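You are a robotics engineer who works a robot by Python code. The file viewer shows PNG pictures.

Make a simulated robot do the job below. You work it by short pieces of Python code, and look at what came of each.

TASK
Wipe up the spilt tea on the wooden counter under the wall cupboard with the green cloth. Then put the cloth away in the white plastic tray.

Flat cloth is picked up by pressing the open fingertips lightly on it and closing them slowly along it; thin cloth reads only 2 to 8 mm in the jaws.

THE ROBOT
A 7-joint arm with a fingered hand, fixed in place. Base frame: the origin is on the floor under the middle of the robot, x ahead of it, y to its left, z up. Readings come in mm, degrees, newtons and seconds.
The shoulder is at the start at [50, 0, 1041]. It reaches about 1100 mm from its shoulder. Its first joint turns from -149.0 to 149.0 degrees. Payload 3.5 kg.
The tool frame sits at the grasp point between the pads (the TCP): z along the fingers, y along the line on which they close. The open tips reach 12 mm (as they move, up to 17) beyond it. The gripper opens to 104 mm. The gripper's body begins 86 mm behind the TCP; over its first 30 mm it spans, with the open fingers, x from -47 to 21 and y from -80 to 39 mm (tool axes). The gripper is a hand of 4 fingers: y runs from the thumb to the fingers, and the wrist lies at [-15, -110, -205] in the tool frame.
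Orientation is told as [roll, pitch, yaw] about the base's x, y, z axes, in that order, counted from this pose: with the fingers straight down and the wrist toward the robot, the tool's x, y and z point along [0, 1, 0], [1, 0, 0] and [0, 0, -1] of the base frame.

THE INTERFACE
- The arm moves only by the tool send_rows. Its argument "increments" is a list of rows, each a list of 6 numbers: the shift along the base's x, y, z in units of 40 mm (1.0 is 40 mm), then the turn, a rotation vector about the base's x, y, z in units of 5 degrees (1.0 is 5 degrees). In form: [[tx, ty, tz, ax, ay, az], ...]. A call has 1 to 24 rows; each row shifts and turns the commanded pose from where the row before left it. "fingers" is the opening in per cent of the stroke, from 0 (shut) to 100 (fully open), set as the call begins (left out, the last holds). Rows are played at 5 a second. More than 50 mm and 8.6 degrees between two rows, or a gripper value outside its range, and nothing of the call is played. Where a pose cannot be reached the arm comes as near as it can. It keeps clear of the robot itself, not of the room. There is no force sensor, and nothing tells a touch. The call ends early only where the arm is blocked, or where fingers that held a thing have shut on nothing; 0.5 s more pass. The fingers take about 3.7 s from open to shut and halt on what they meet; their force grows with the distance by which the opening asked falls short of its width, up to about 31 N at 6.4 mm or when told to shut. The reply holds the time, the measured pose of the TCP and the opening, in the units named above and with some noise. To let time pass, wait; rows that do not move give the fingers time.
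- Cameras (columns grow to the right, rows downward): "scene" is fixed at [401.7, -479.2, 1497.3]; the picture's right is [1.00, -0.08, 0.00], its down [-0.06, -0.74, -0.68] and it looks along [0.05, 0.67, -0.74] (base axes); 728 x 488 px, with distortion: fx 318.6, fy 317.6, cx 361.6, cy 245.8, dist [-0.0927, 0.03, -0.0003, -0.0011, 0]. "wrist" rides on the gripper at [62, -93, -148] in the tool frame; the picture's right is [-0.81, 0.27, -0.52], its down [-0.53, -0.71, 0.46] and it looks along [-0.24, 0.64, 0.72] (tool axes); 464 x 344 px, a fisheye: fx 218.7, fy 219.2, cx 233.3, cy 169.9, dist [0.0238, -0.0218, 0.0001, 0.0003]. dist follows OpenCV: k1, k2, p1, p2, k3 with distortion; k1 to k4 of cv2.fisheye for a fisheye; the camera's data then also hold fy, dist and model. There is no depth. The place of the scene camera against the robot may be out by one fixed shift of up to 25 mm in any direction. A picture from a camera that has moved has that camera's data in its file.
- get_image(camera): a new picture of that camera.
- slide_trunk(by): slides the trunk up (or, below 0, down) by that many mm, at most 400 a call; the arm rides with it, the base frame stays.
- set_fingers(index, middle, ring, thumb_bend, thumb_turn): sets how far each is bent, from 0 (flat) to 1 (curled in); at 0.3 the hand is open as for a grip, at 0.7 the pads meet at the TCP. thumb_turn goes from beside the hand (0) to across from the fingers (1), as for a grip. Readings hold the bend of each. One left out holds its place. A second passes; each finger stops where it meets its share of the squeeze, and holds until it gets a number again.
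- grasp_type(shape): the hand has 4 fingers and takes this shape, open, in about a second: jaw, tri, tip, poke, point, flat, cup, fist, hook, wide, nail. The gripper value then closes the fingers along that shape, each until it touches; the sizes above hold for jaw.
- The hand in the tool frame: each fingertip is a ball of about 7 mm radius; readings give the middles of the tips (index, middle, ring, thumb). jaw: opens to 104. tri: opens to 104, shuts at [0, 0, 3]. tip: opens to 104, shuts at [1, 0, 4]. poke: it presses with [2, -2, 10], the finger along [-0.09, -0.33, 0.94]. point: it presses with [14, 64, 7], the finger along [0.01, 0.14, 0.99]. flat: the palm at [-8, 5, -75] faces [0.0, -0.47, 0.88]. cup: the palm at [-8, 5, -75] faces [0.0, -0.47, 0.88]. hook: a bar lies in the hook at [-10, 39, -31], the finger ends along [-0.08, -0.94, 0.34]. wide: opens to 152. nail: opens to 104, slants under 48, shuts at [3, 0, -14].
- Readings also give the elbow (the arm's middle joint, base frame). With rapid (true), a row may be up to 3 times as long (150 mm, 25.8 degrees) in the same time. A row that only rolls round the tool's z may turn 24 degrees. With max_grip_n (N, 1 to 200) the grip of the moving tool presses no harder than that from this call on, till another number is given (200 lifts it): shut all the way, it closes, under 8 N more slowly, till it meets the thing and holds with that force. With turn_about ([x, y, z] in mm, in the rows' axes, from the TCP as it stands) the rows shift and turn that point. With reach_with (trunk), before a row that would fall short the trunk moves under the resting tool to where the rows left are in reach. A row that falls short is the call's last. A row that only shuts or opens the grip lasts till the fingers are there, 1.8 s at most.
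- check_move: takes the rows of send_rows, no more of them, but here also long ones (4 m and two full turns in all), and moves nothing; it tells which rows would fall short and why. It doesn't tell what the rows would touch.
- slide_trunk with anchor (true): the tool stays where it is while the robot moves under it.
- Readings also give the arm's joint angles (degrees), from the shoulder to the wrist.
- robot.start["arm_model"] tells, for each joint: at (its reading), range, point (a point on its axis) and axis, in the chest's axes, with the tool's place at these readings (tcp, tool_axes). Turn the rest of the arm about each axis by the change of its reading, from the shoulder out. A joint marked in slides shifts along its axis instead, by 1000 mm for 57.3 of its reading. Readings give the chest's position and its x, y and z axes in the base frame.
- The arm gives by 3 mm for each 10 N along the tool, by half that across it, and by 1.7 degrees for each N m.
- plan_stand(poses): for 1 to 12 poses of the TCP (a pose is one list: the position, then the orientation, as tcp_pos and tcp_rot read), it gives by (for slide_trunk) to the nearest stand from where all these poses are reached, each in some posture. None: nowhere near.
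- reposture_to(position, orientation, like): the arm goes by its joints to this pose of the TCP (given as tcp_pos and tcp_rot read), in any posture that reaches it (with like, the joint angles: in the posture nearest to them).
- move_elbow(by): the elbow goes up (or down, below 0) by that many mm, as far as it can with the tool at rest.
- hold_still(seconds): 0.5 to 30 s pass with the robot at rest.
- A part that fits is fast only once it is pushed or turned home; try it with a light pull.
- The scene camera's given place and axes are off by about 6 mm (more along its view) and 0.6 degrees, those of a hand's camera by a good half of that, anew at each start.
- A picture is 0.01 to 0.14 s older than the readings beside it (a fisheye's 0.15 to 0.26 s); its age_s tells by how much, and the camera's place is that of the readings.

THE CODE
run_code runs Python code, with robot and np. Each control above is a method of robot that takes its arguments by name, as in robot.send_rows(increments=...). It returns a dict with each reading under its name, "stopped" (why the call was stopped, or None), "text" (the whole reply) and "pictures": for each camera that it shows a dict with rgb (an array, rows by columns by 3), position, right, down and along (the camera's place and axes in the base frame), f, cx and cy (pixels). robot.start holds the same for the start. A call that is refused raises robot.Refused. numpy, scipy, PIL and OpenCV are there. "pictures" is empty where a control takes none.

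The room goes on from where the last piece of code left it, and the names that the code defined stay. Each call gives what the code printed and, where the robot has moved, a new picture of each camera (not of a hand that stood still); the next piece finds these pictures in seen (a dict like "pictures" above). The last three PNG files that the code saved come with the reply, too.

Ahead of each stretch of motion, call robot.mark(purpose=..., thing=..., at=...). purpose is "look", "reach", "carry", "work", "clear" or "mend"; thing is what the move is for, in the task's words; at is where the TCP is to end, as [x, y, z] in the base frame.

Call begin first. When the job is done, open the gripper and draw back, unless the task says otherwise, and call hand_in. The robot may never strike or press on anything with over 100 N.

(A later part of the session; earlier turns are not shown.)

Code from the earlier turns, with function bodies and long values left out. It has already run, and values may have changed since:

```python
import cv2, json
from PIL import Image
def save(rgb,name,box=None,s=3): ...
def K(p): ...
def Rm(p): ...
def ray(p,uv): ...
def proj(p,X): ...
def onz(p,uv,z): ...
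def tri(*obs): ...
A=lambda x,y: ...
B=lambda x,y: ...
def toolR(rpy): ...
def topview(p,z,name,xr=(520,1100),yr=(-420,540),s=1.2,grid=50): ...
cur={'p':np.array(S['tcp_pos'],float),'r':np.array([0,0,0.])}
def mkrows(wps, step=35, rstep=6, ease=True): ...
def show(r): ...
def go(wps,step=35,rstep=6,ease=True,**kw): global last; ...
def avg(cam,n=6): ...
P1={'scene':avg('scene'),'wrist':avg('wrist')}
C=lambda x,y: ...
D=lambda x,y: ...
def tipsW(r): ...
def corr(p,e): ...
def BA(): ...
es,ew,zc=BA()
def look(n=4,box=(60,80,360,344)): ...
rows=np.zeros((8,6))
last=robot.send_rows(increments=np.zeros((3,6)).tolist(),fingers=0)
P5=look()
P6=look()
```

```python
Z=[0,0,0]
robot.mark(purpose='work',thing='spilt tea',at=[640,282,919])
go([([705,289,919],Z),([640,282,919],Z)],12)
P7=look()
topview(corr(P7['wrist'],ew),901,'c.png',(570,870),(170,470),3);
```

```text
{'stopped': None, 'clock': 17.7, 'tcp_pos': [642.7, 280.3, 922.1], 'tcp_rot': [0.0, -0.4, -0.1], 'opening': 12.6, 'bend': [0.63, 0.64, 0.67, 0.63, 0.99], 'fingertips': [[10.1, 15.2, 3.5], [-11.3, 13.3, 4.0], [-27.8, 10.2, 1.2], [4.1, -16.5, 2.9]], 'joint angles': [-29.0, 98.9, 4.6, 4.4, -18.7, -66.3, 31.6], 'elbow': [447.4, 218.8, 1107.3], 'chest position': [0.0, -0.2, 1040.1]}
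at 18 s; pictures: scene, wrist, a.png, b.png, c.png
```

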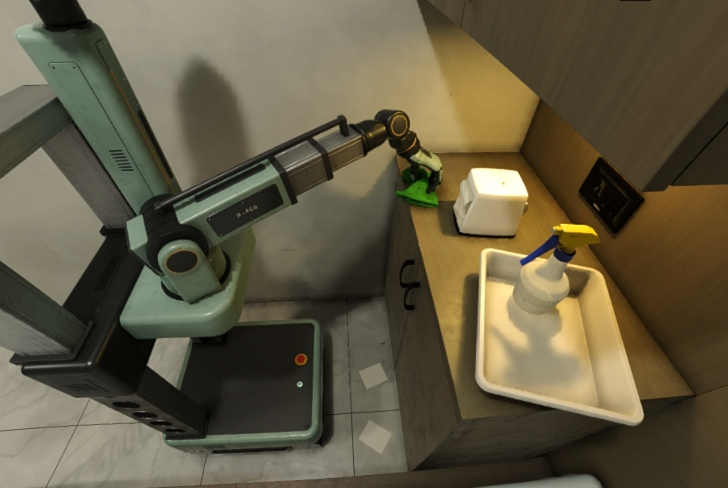

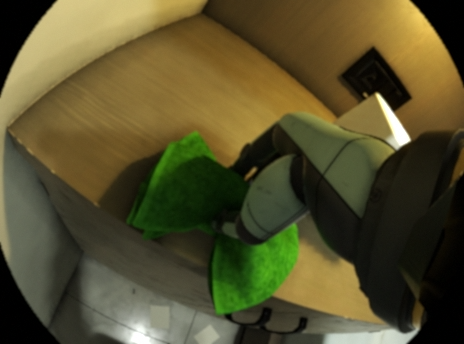

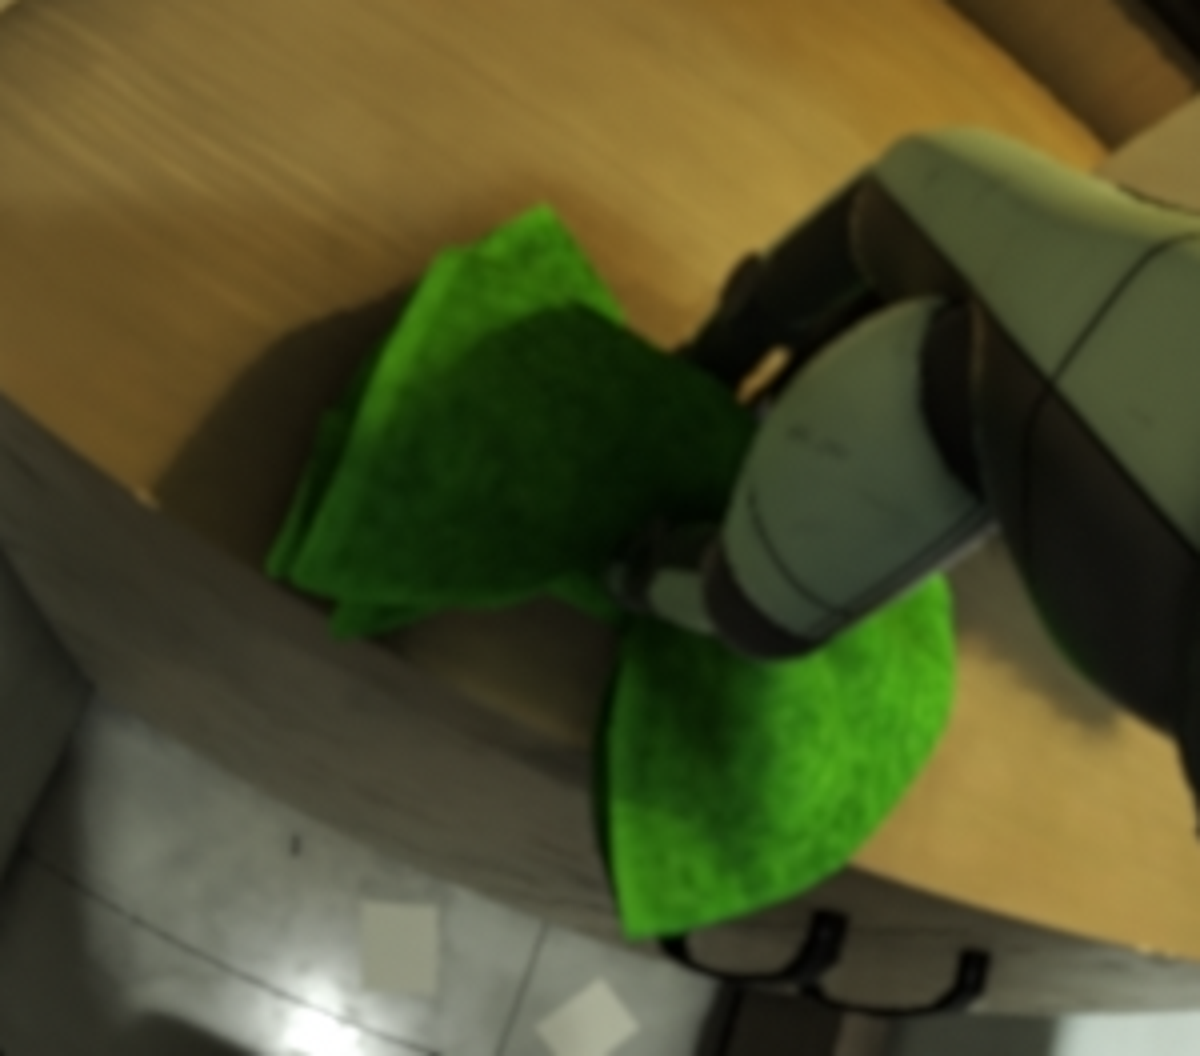

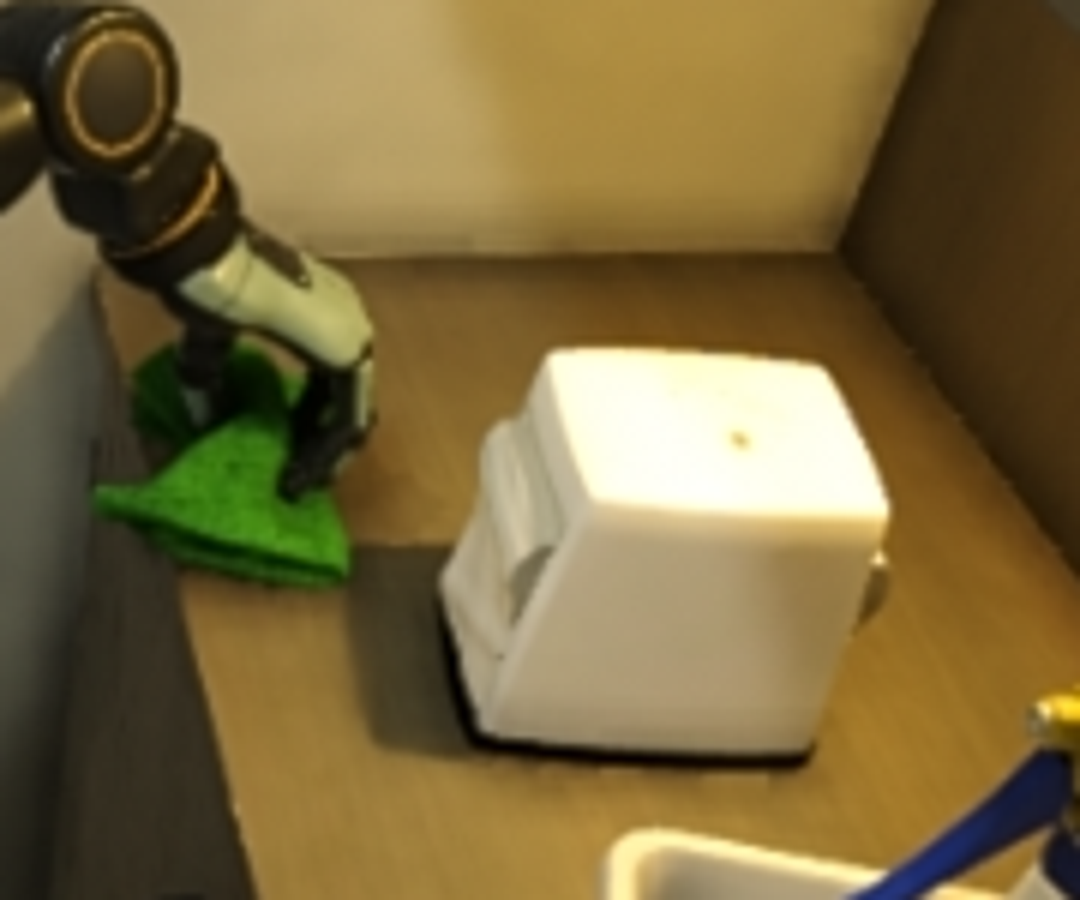

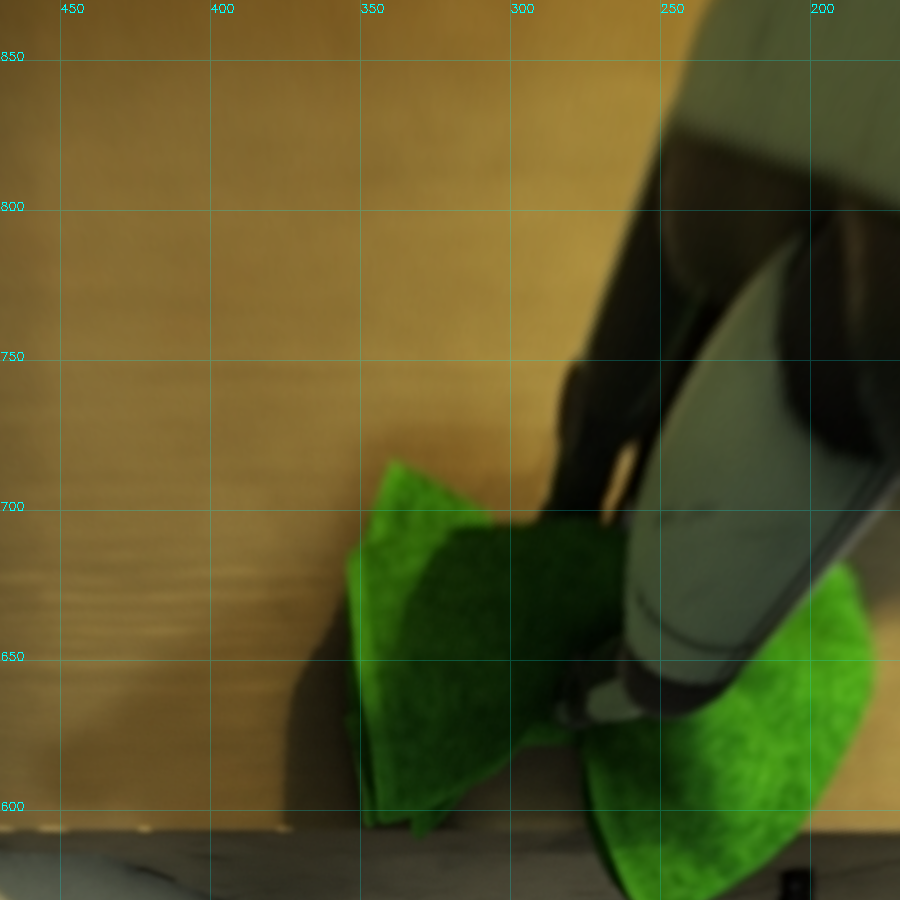

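```python
robot.mark(purpose='work',thing='spilt tea',at=[755,314,919])
go([([628,290,919],Z),([632,306,919],Z),([660,314,919],Z),([755,314,919],Z)],12)
P8=look()
topview(corr(P8['scene'],es),901,'c.png',(570,870),(170,470),3);
```

```text
{'stopped': None, 'clock': 21.2, 'tcp_pos': [754.4, 312.9, 922.2], 'tcp_rot': [0.0, 0.0, -0.1], 'opening': 12.3, 'bend': [0.64, 0.65, 0.67, 0.63, 0.99], 'fingertips': [[9.4, 14.2, 3.6], [-11.3, 13.3, 4.0], [-27.4, 10.6, 1.2], [4.1, -16.5, 2.9]], 'joint angles': [-26.6, 97.4, 7.9, 7.6, -17.4, -64.5, 29.6], 'elbow': [556.2, 252.4, 1114.8], 'chest position': [-0.2, -0.2, 1040.1]}
at 21 s; pictures: scene, wrist, a.png, b.png, c.png
```

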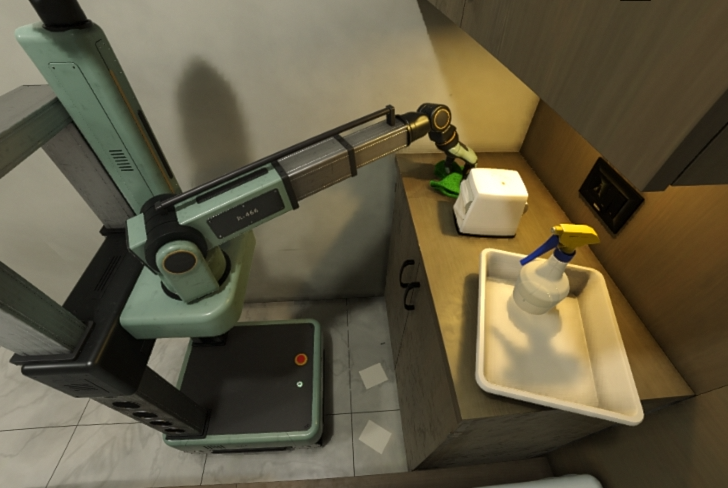

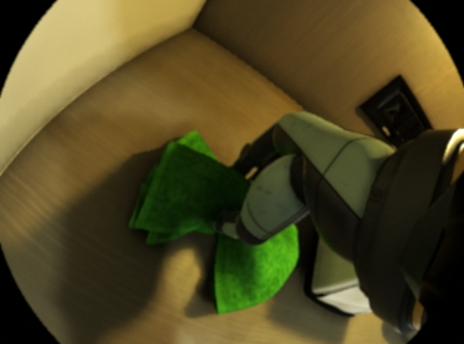

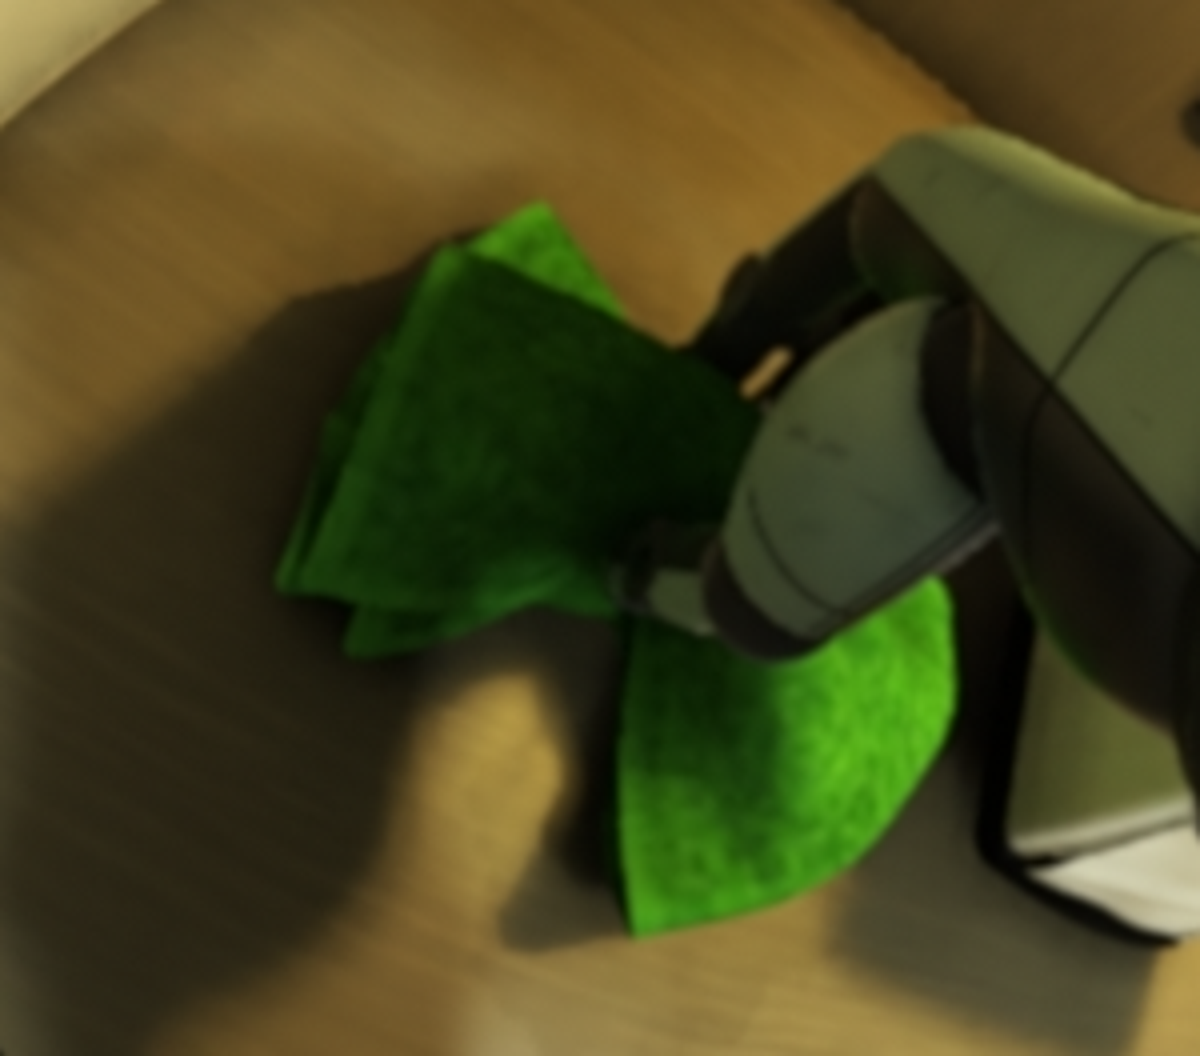

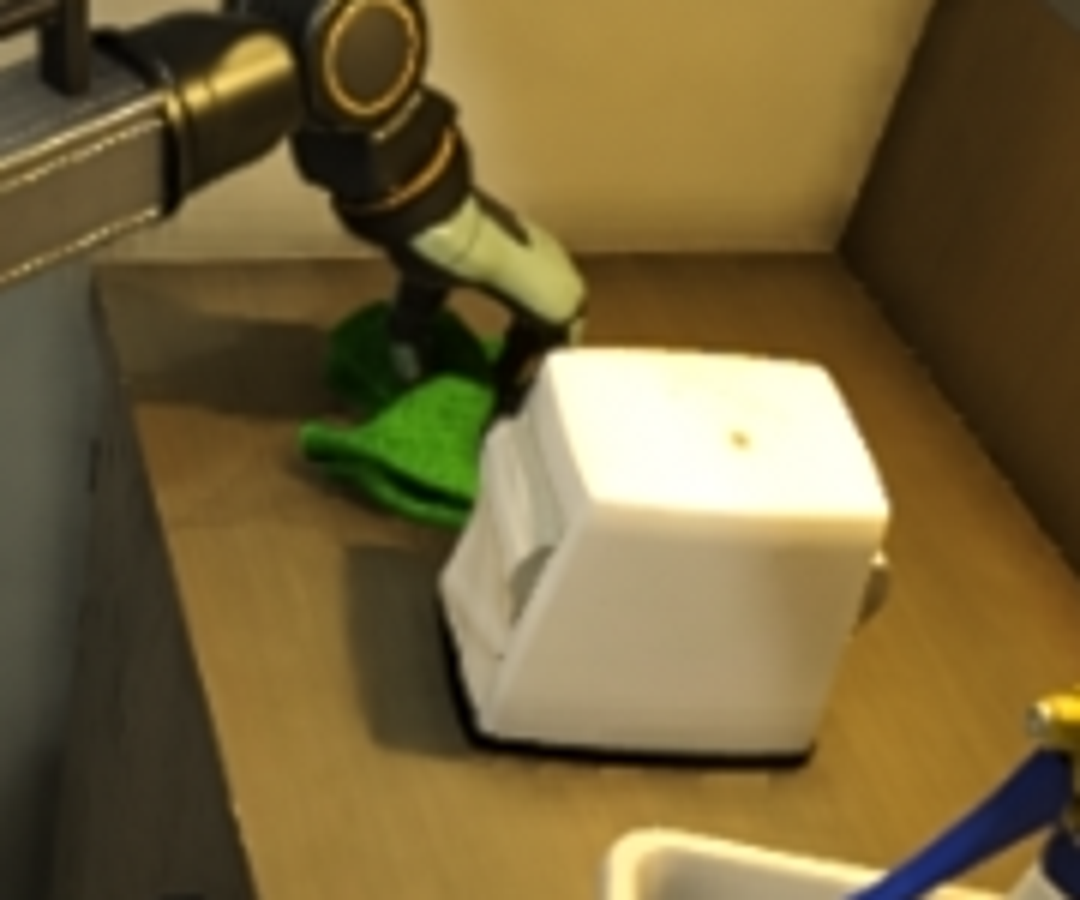

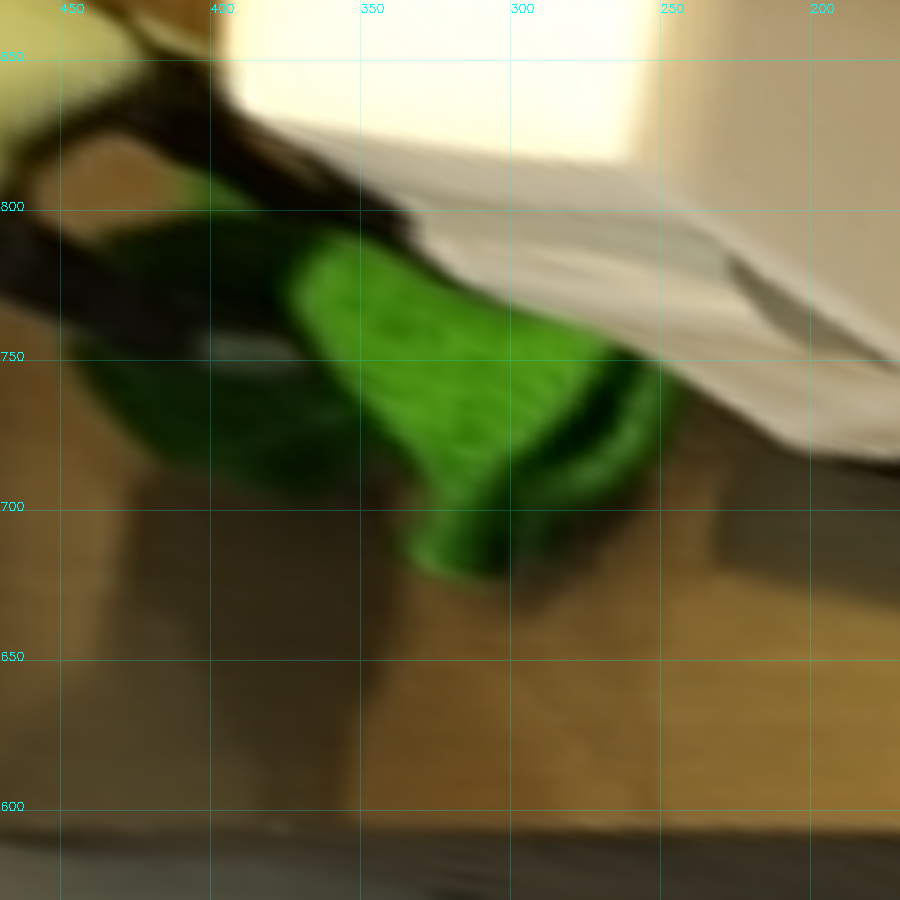

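```python
P8={'scene':avg('scene',16),'wrist':avg('wrist',16)}
def tv(P,c): return topview(corr(P[c],es if c=='scene' else ew),901,None,(580,790),(170,400),2,0).astype(np.float32)
def hp(a):
    l=np.log(a+6); return np.clip(128+600*(cv2.GaussianBlur(l,(0,0),1.5)-cv2.GaussianBlur(l,(0,0),20)),0,255)
for c,n in(('scene','a.png'),('wrist','b.png')):
    L=[tv(P,c) for P in (P1,P6,P8)]
    Image.fromarray(np.vstack([np.hstack([np.clip(a*1.5,0,255) for a in L]),np.hstack([hp(a) for a in L])]).astype(np.uint8)).save(n)
```

```text
at 21 s; pictures: a.png, b.png
```

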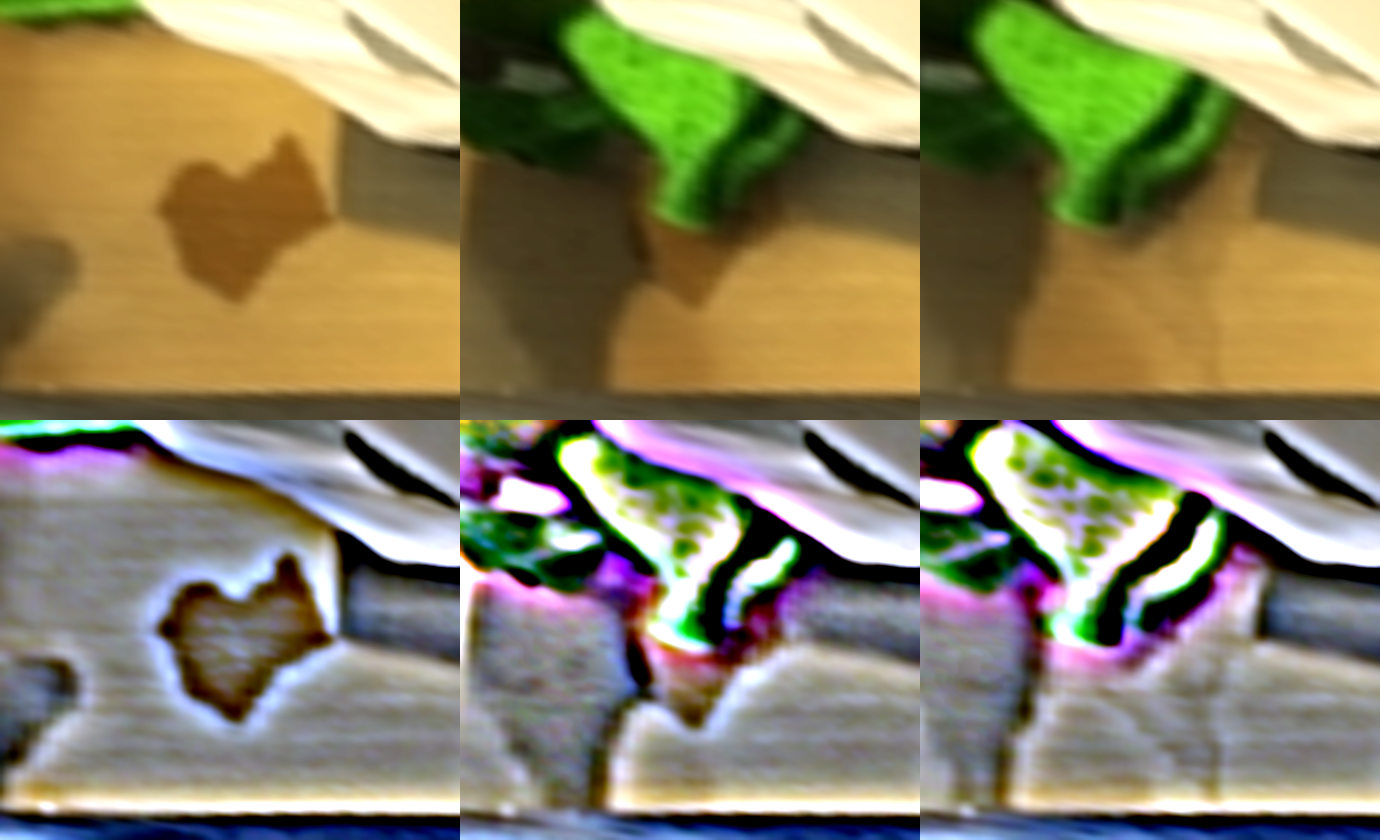

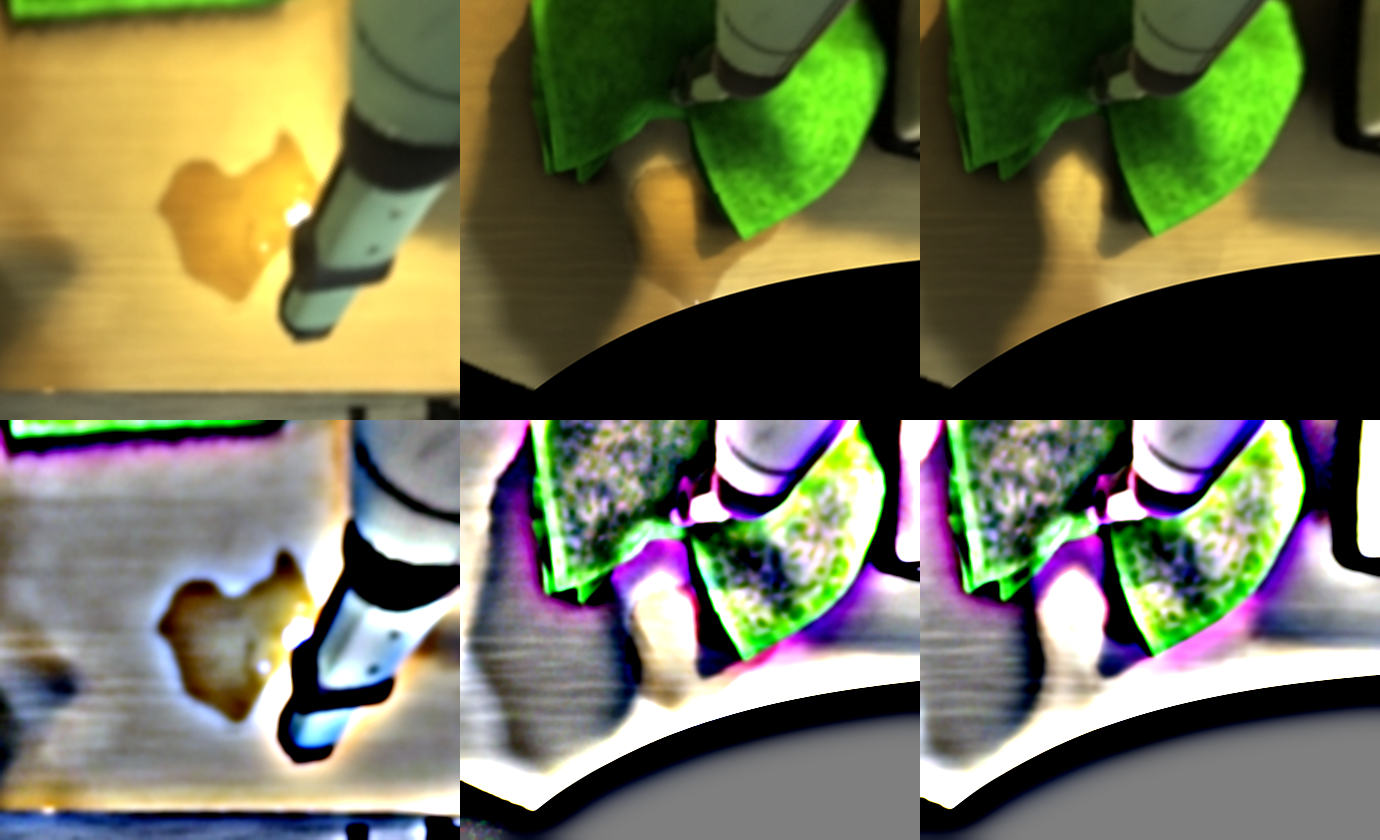

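```python
robot.mark(purpose='work',thing='spilt tea',at=[614,268,919])
go([([738,294,919],Z),([695,279,919],Z),([640,279,919],Z),([618,278,919],Z),([614,268,919],Z)],11)
P9=look(10)
for c,n in(('scene','c.png'),):
    L=[tv(P,c) for P in (P7,P8,P9)]
    Image.fromarray(np.vstack([np.hstack([np.clip(a*1.5,0,255) for a in L]),np.hstack([hp(a) for a in L])]).astype(np.uint8)).save(n)
```

```text
{'stopped': None, 'clock': 24.7, 'tcp_pos': [613.9, 268.6, 921.7], 'tcp_rot': [0.1, -0.3, 0.0], 'opening': 12.3, 'bend': [0.64, 0.65, 0.67, 0.63, 0.99], 'fingertips': [[10.1, 15.1, 3.9], [-11.3, 13.3, 4.0], [-27.4, 10.6, 1.2], [4.1, -16.5, 2.9]], 'joint angles': [-29.1, 99.4, 3.7, 3.5, -18.6, -66.9, 31.5], 'elbow': [417.3, 205.8, 1109.9], 'chest position': [-0.2, -0.1, 1040.1]}
at 25 s; pictures: scene, wrist, a.png, b.png, c.png
```

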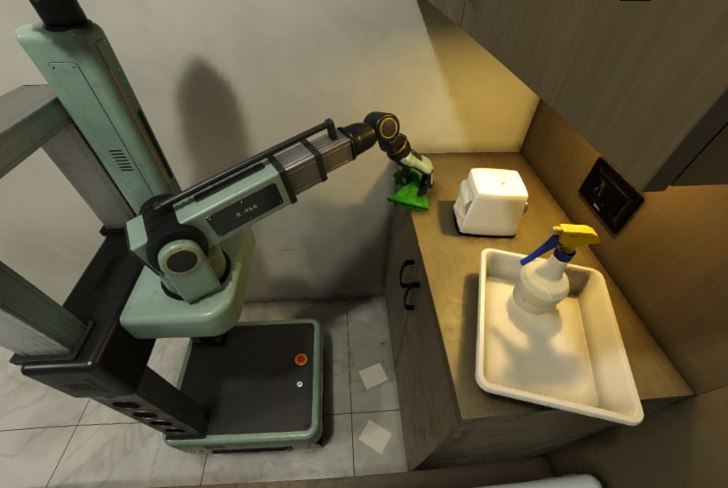

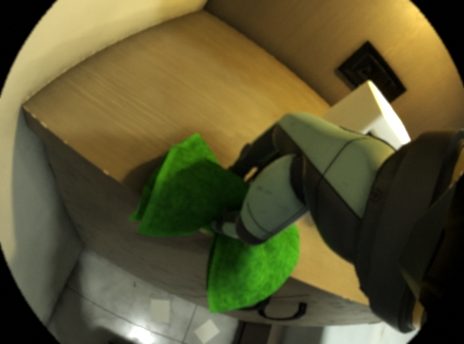

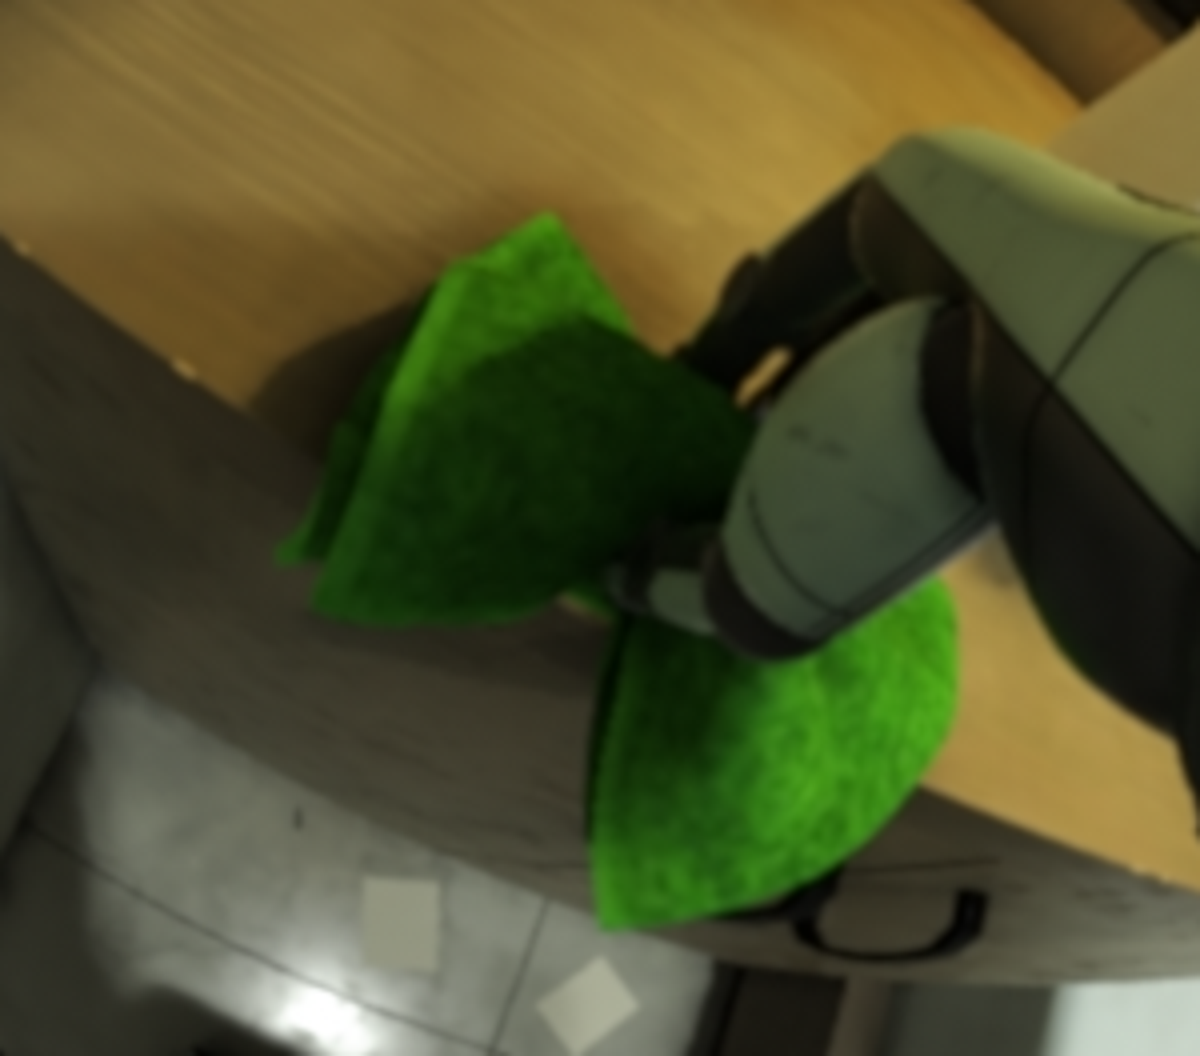

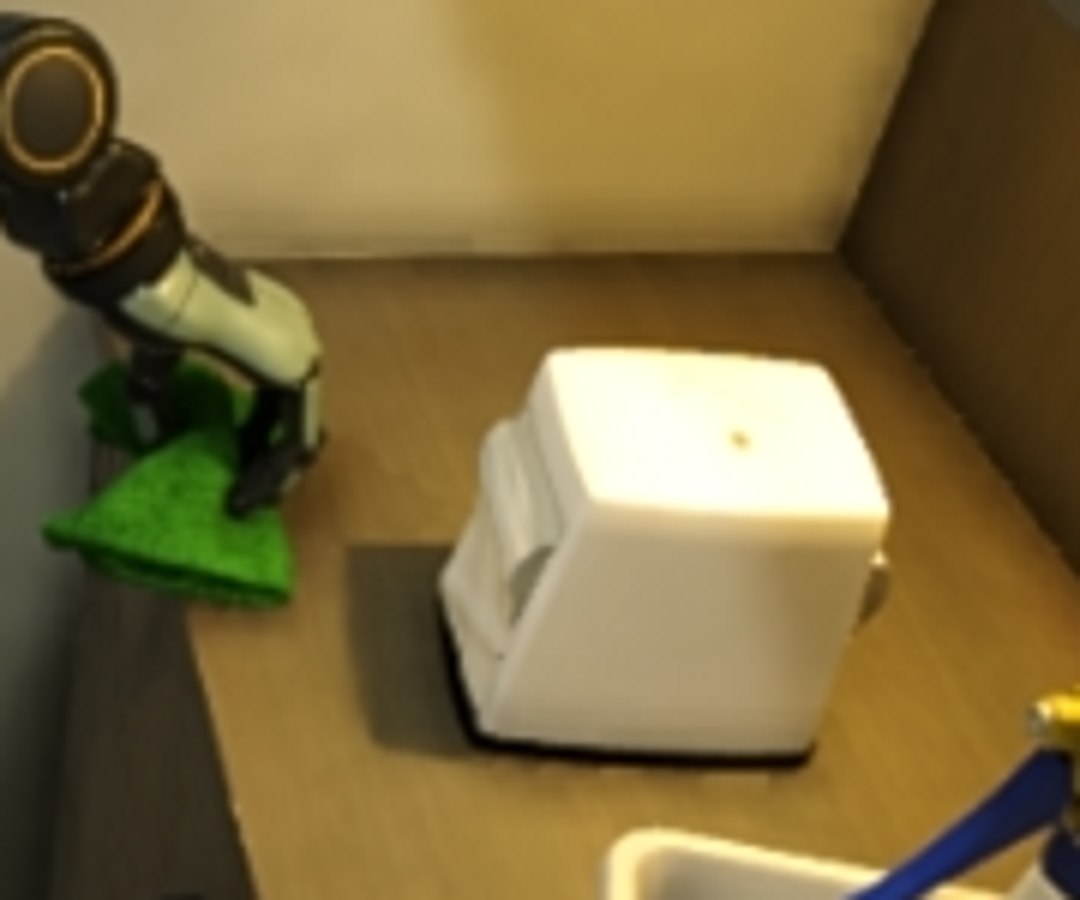

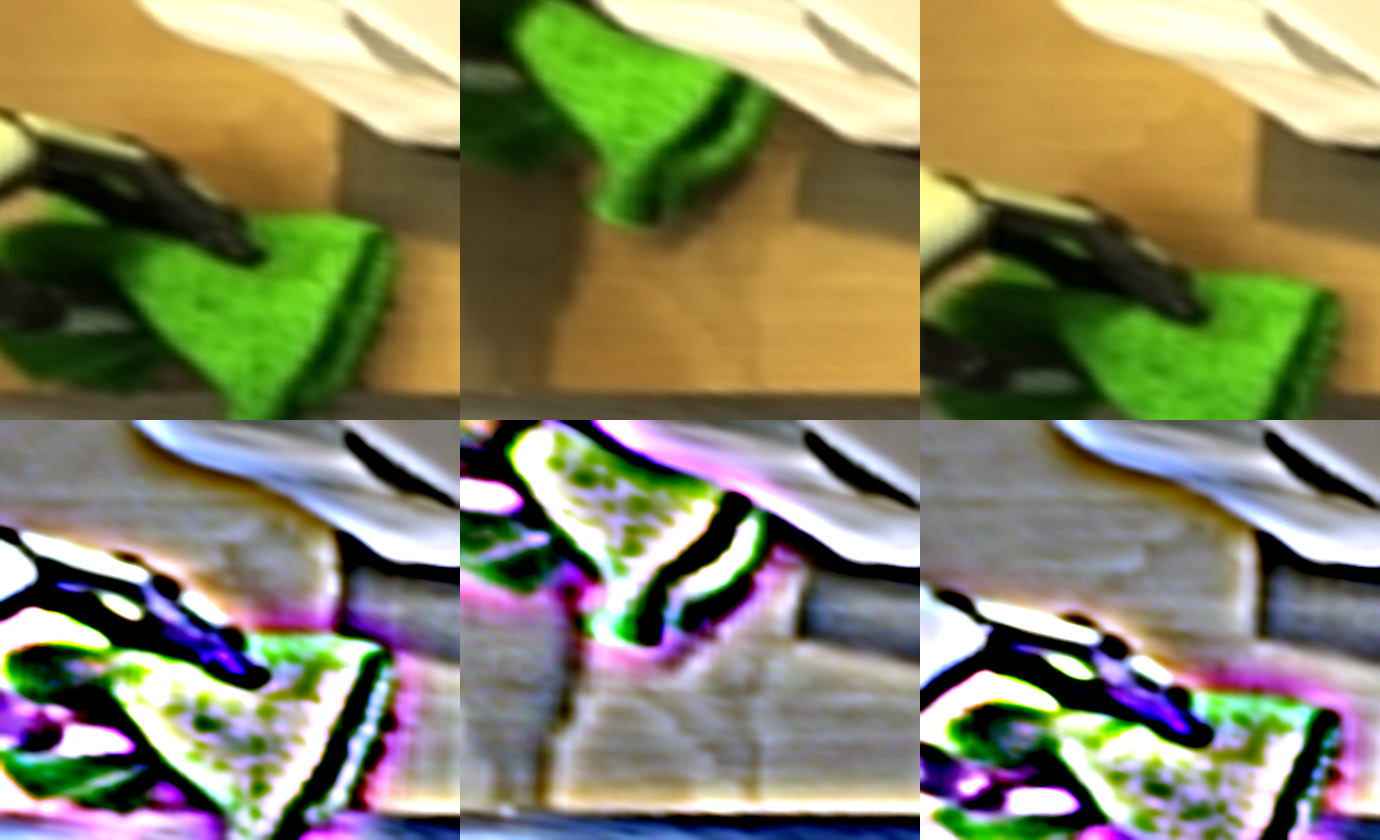

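```python
robot.mark(purpose='work',thing='spilt tea',at=[613,232,919])
go([([613,232,919],Z)],12,ease=False)
robot.mark(purpose='carry',thing='green cloth',at=[608,140,975])
go([([612,212,936],Z),([608,140,975],Z)],24)
P10=look(16)
L=[tv(P,'scene') for P in (P1,P10)]
ratio=np.log((L[1]+2)/(L[0]+2)); ratio-=np.median(ratio[60:110,60:160].reshape(-1,3),0)
Image.fromarray(np.vstack([np.hstack([np.clip(a*1.5,0,255) for a in L]+[np.clip(tv(P10,'wrist')*1.2,0,255)]),np.hstack([np.clip(128+600*ratio,0,255),hp(L[1]),hp(tv(P10,'wrist'))])]).astype(np.uint8)).save('c.png')
```

```text
{'stopped': None, 'clock': 25.9, 'tcp_pos': [612.8, 233.8, 921.7], 'tcp_rot': [0.1, -0.2, 0.0], 'opening': 12.3, 'bend': [0.64, 0.65, 0.67, 0.63, 0.99], 'fingertips': [[9.8, 14.0, 4.3], [-11.3, 13.3, 4.0], [-27.4, 10.6, 1.2], [4.1, -16.5, 2.9]], 'joint angles': [-25.6, 99.7, 3.2, 3.0, -16.4, -66.2, 27.7], 'elbow': [414.6, 172.0, 1110.7], 'chest position': [-0.2, -0.1, 1040.0]}
{'stopped': None, 'clock': 27.6, 'tcp_pos': [608.9, 142.6, 976.4], 'tcp_rot': [0.0, -0.1, 0.1], 'opening': 12.3, 'bend': [0.63, 0.65, 0.67, 0.63, 1.0], 'fingertips': [[6.0, 14.8, 3.8], [-11.3, 13.3, 4.0], [-27.4, 10.6, 1.2], [2.9, -16.2, 2.5]], 'joint angles': [-15.7, 106.8, 2.6, 2.4, -9.8, -71.0, 15.8], 'elbow': [408.0, 99.2, 1152.2], 'chest position': [0.1, -0.2, 1040.0]}
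at 28 s; pictures: scene, wrist, a.png, b.png, c.png
```

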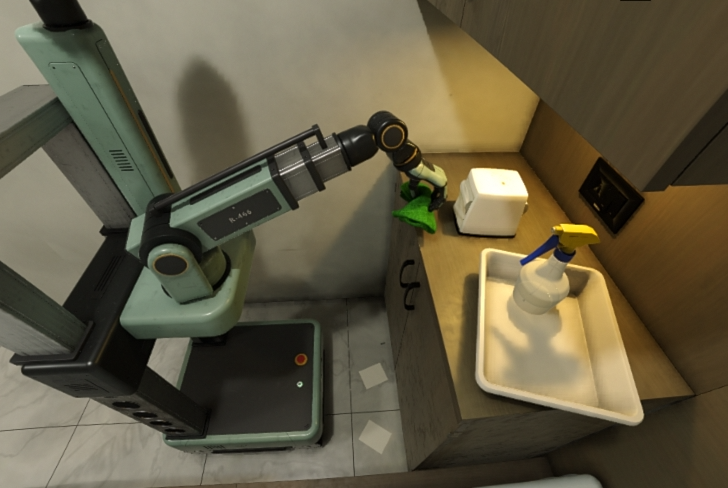

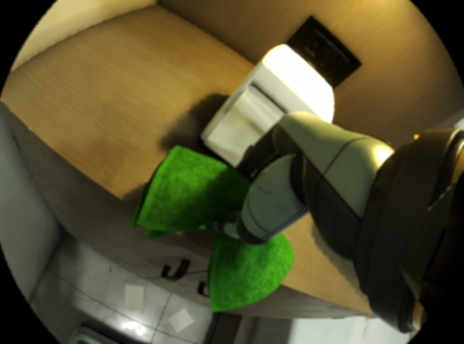

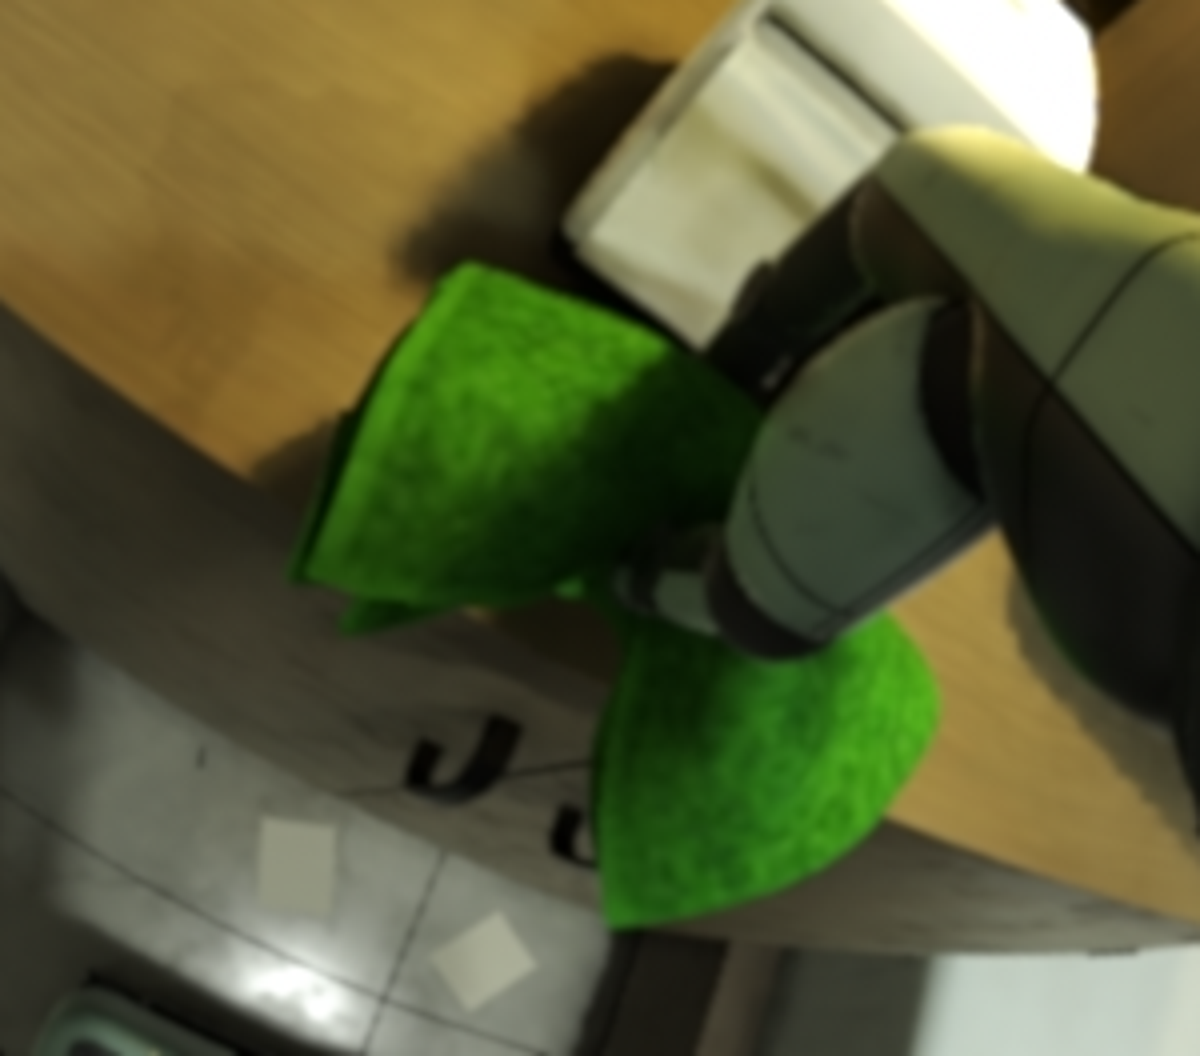

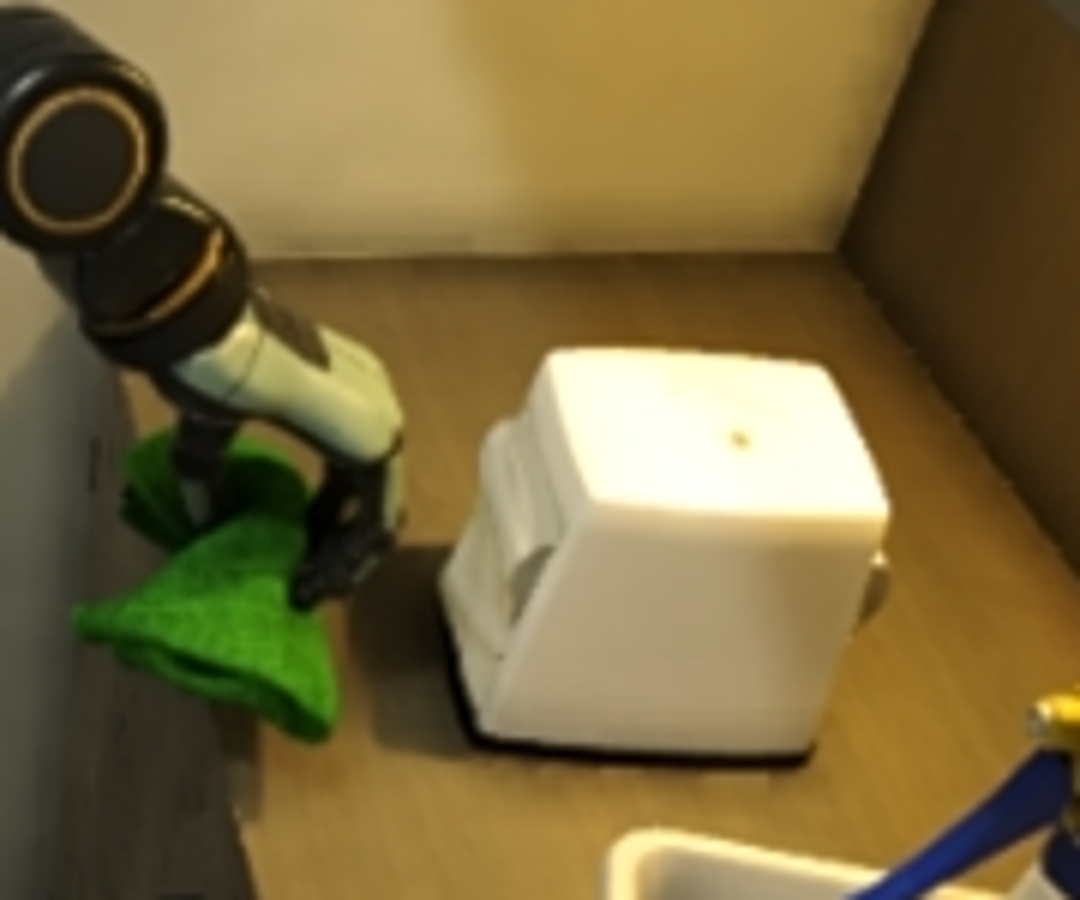

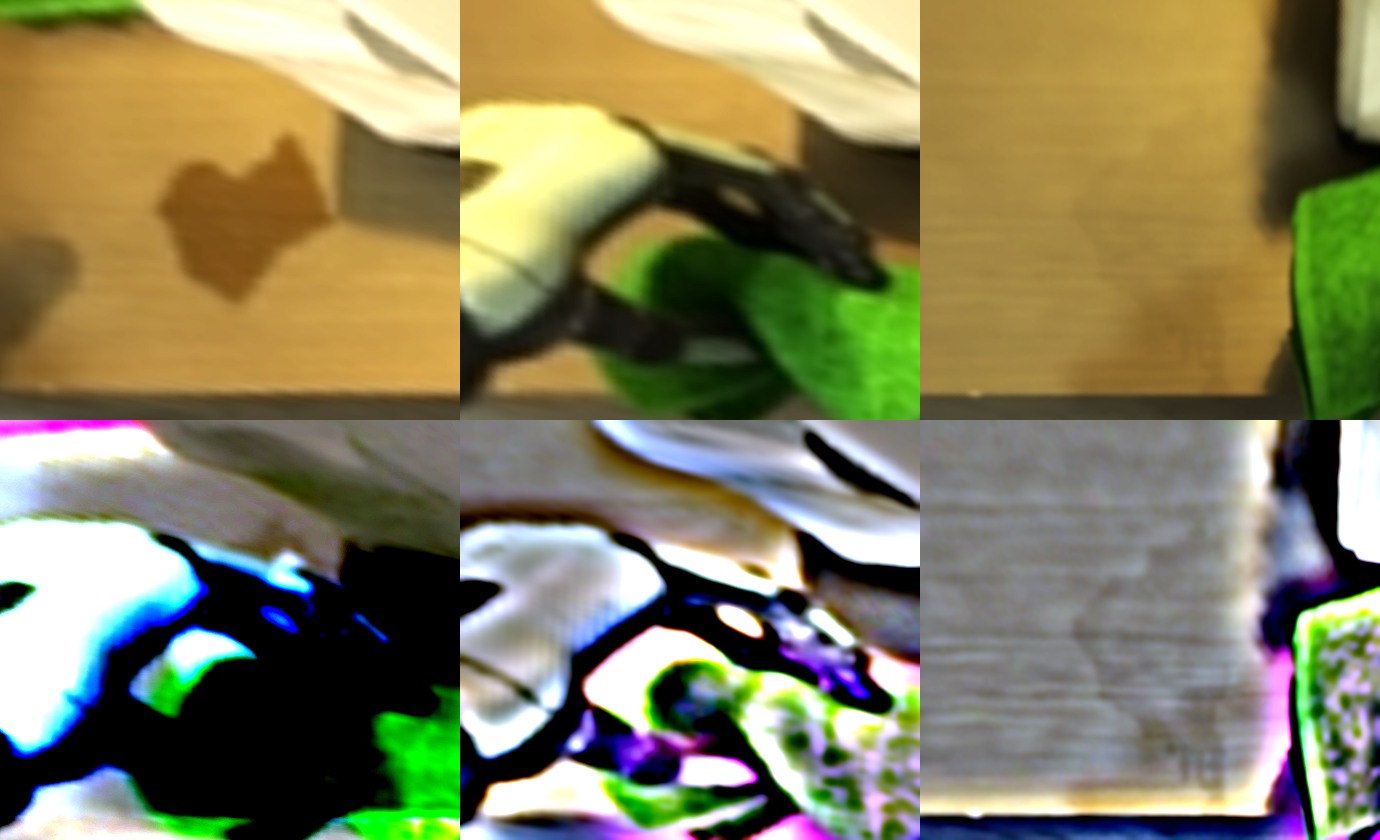

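```python
a1=tv(P1,'scene'); out=[]
for P in (P7,P8,P9,P10):
    r=np.log((tv(P,'scene')+1)/(a1+1)); ref=np.median(r[300:370,380:450].reshape(-1,3),0) if P is P8 else np.median(r[60:100,100:180].reshape(-1,3),0)
    out.append(np.clip(128+900*(r-ref),0,255))
Image.fromarray(np.vstack([np.hstack(out[:2]),np.hstack(out[2:])]).astype(np.uint8)).save('a.png')
def m(a,x0,x1,y0,y1): return a[int((790-x1)*2):int((790-x0)*2),int((400-y1)*2):int((400-y0)*2)].reshape(-1,3).mean(0)
for nm,P,c in(('P1',P1,'scene'),('P1',P1,'wrist'),('P10',P10,'wrist')):
    a=tv(P,c); print(nm,c,[m(a,675,700,y,y+6) for y in range(340,290,-6)])
save(np.clip((P10['wrist']['rgb'].astype(float)-[90,60,15])*3.2,0,255).astype(np.uint8),'b.png',(40,50,220,220),6)
save(np.clip((P9['wrist']['rgb'].astype(float)-[90,60,15])*2.6,0,255).astype(np.uint8),'c.png',(120,50,300,220),6)
```

```text
P1 scene [array([126.1,  97.6,  45.5], dtype=float32), array([127. ,  98.3,  45.9], dtype=float32), array([127.3,  98.3,  46.4], dtype=float32), array([124.2,  95.2,  45.5], dtype=float32), array([108.2,  78.8,  33.2], dtype=float32), array([90.2, 59.8, 17.6], dtype=float32), array([86.7, 55.3, 14.5], dtype=float32), array([87.8, 55.8, 15.4], dtype=float32), array([88.9, 56.7, 16.3], dtype=float32)]
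P1 wrist [array([146.1, 121.6,  57.4], dtype=float32), array([150.9, 126.1,  59.3], dtype=float32), array([154.2, 129.1,  60.5], dtype=float32), array([155.2, 129.7,  60.3], dtype=float32), array([140.9, 112.3,  47.9], dtype=float32), array([125.6,  89.8,  29.5], dtype=float32), array([128.9,  89.7,  27.4], dtype=float32), array([136.3,  95.5,  28.6], dtype=float32), array([144.6, 103.2,  30.8], dtype=float32)]
P10 wrist [array([140.1, 115.3,  55.8], dtype=float32), array([142. , 116.9,  56.5], dtype=float32), array([142.7, 117.5,  56.4], dtype=float32), array([141.1, 115.6,  55.2], dtype=float32), array([137.1, 111.4,  52.5], dtype=float32), array([136.2, 110.7,  51.6], dtype=float32), array([137.8, 112.2,  52.5], dtype=float32), array([138.5, 112.8,  52.7], dtype=float32), array([138.4, 112.6,  52.4], dtype=float32)]
at 28 s; pictures: a.png, b.png, c.png
```

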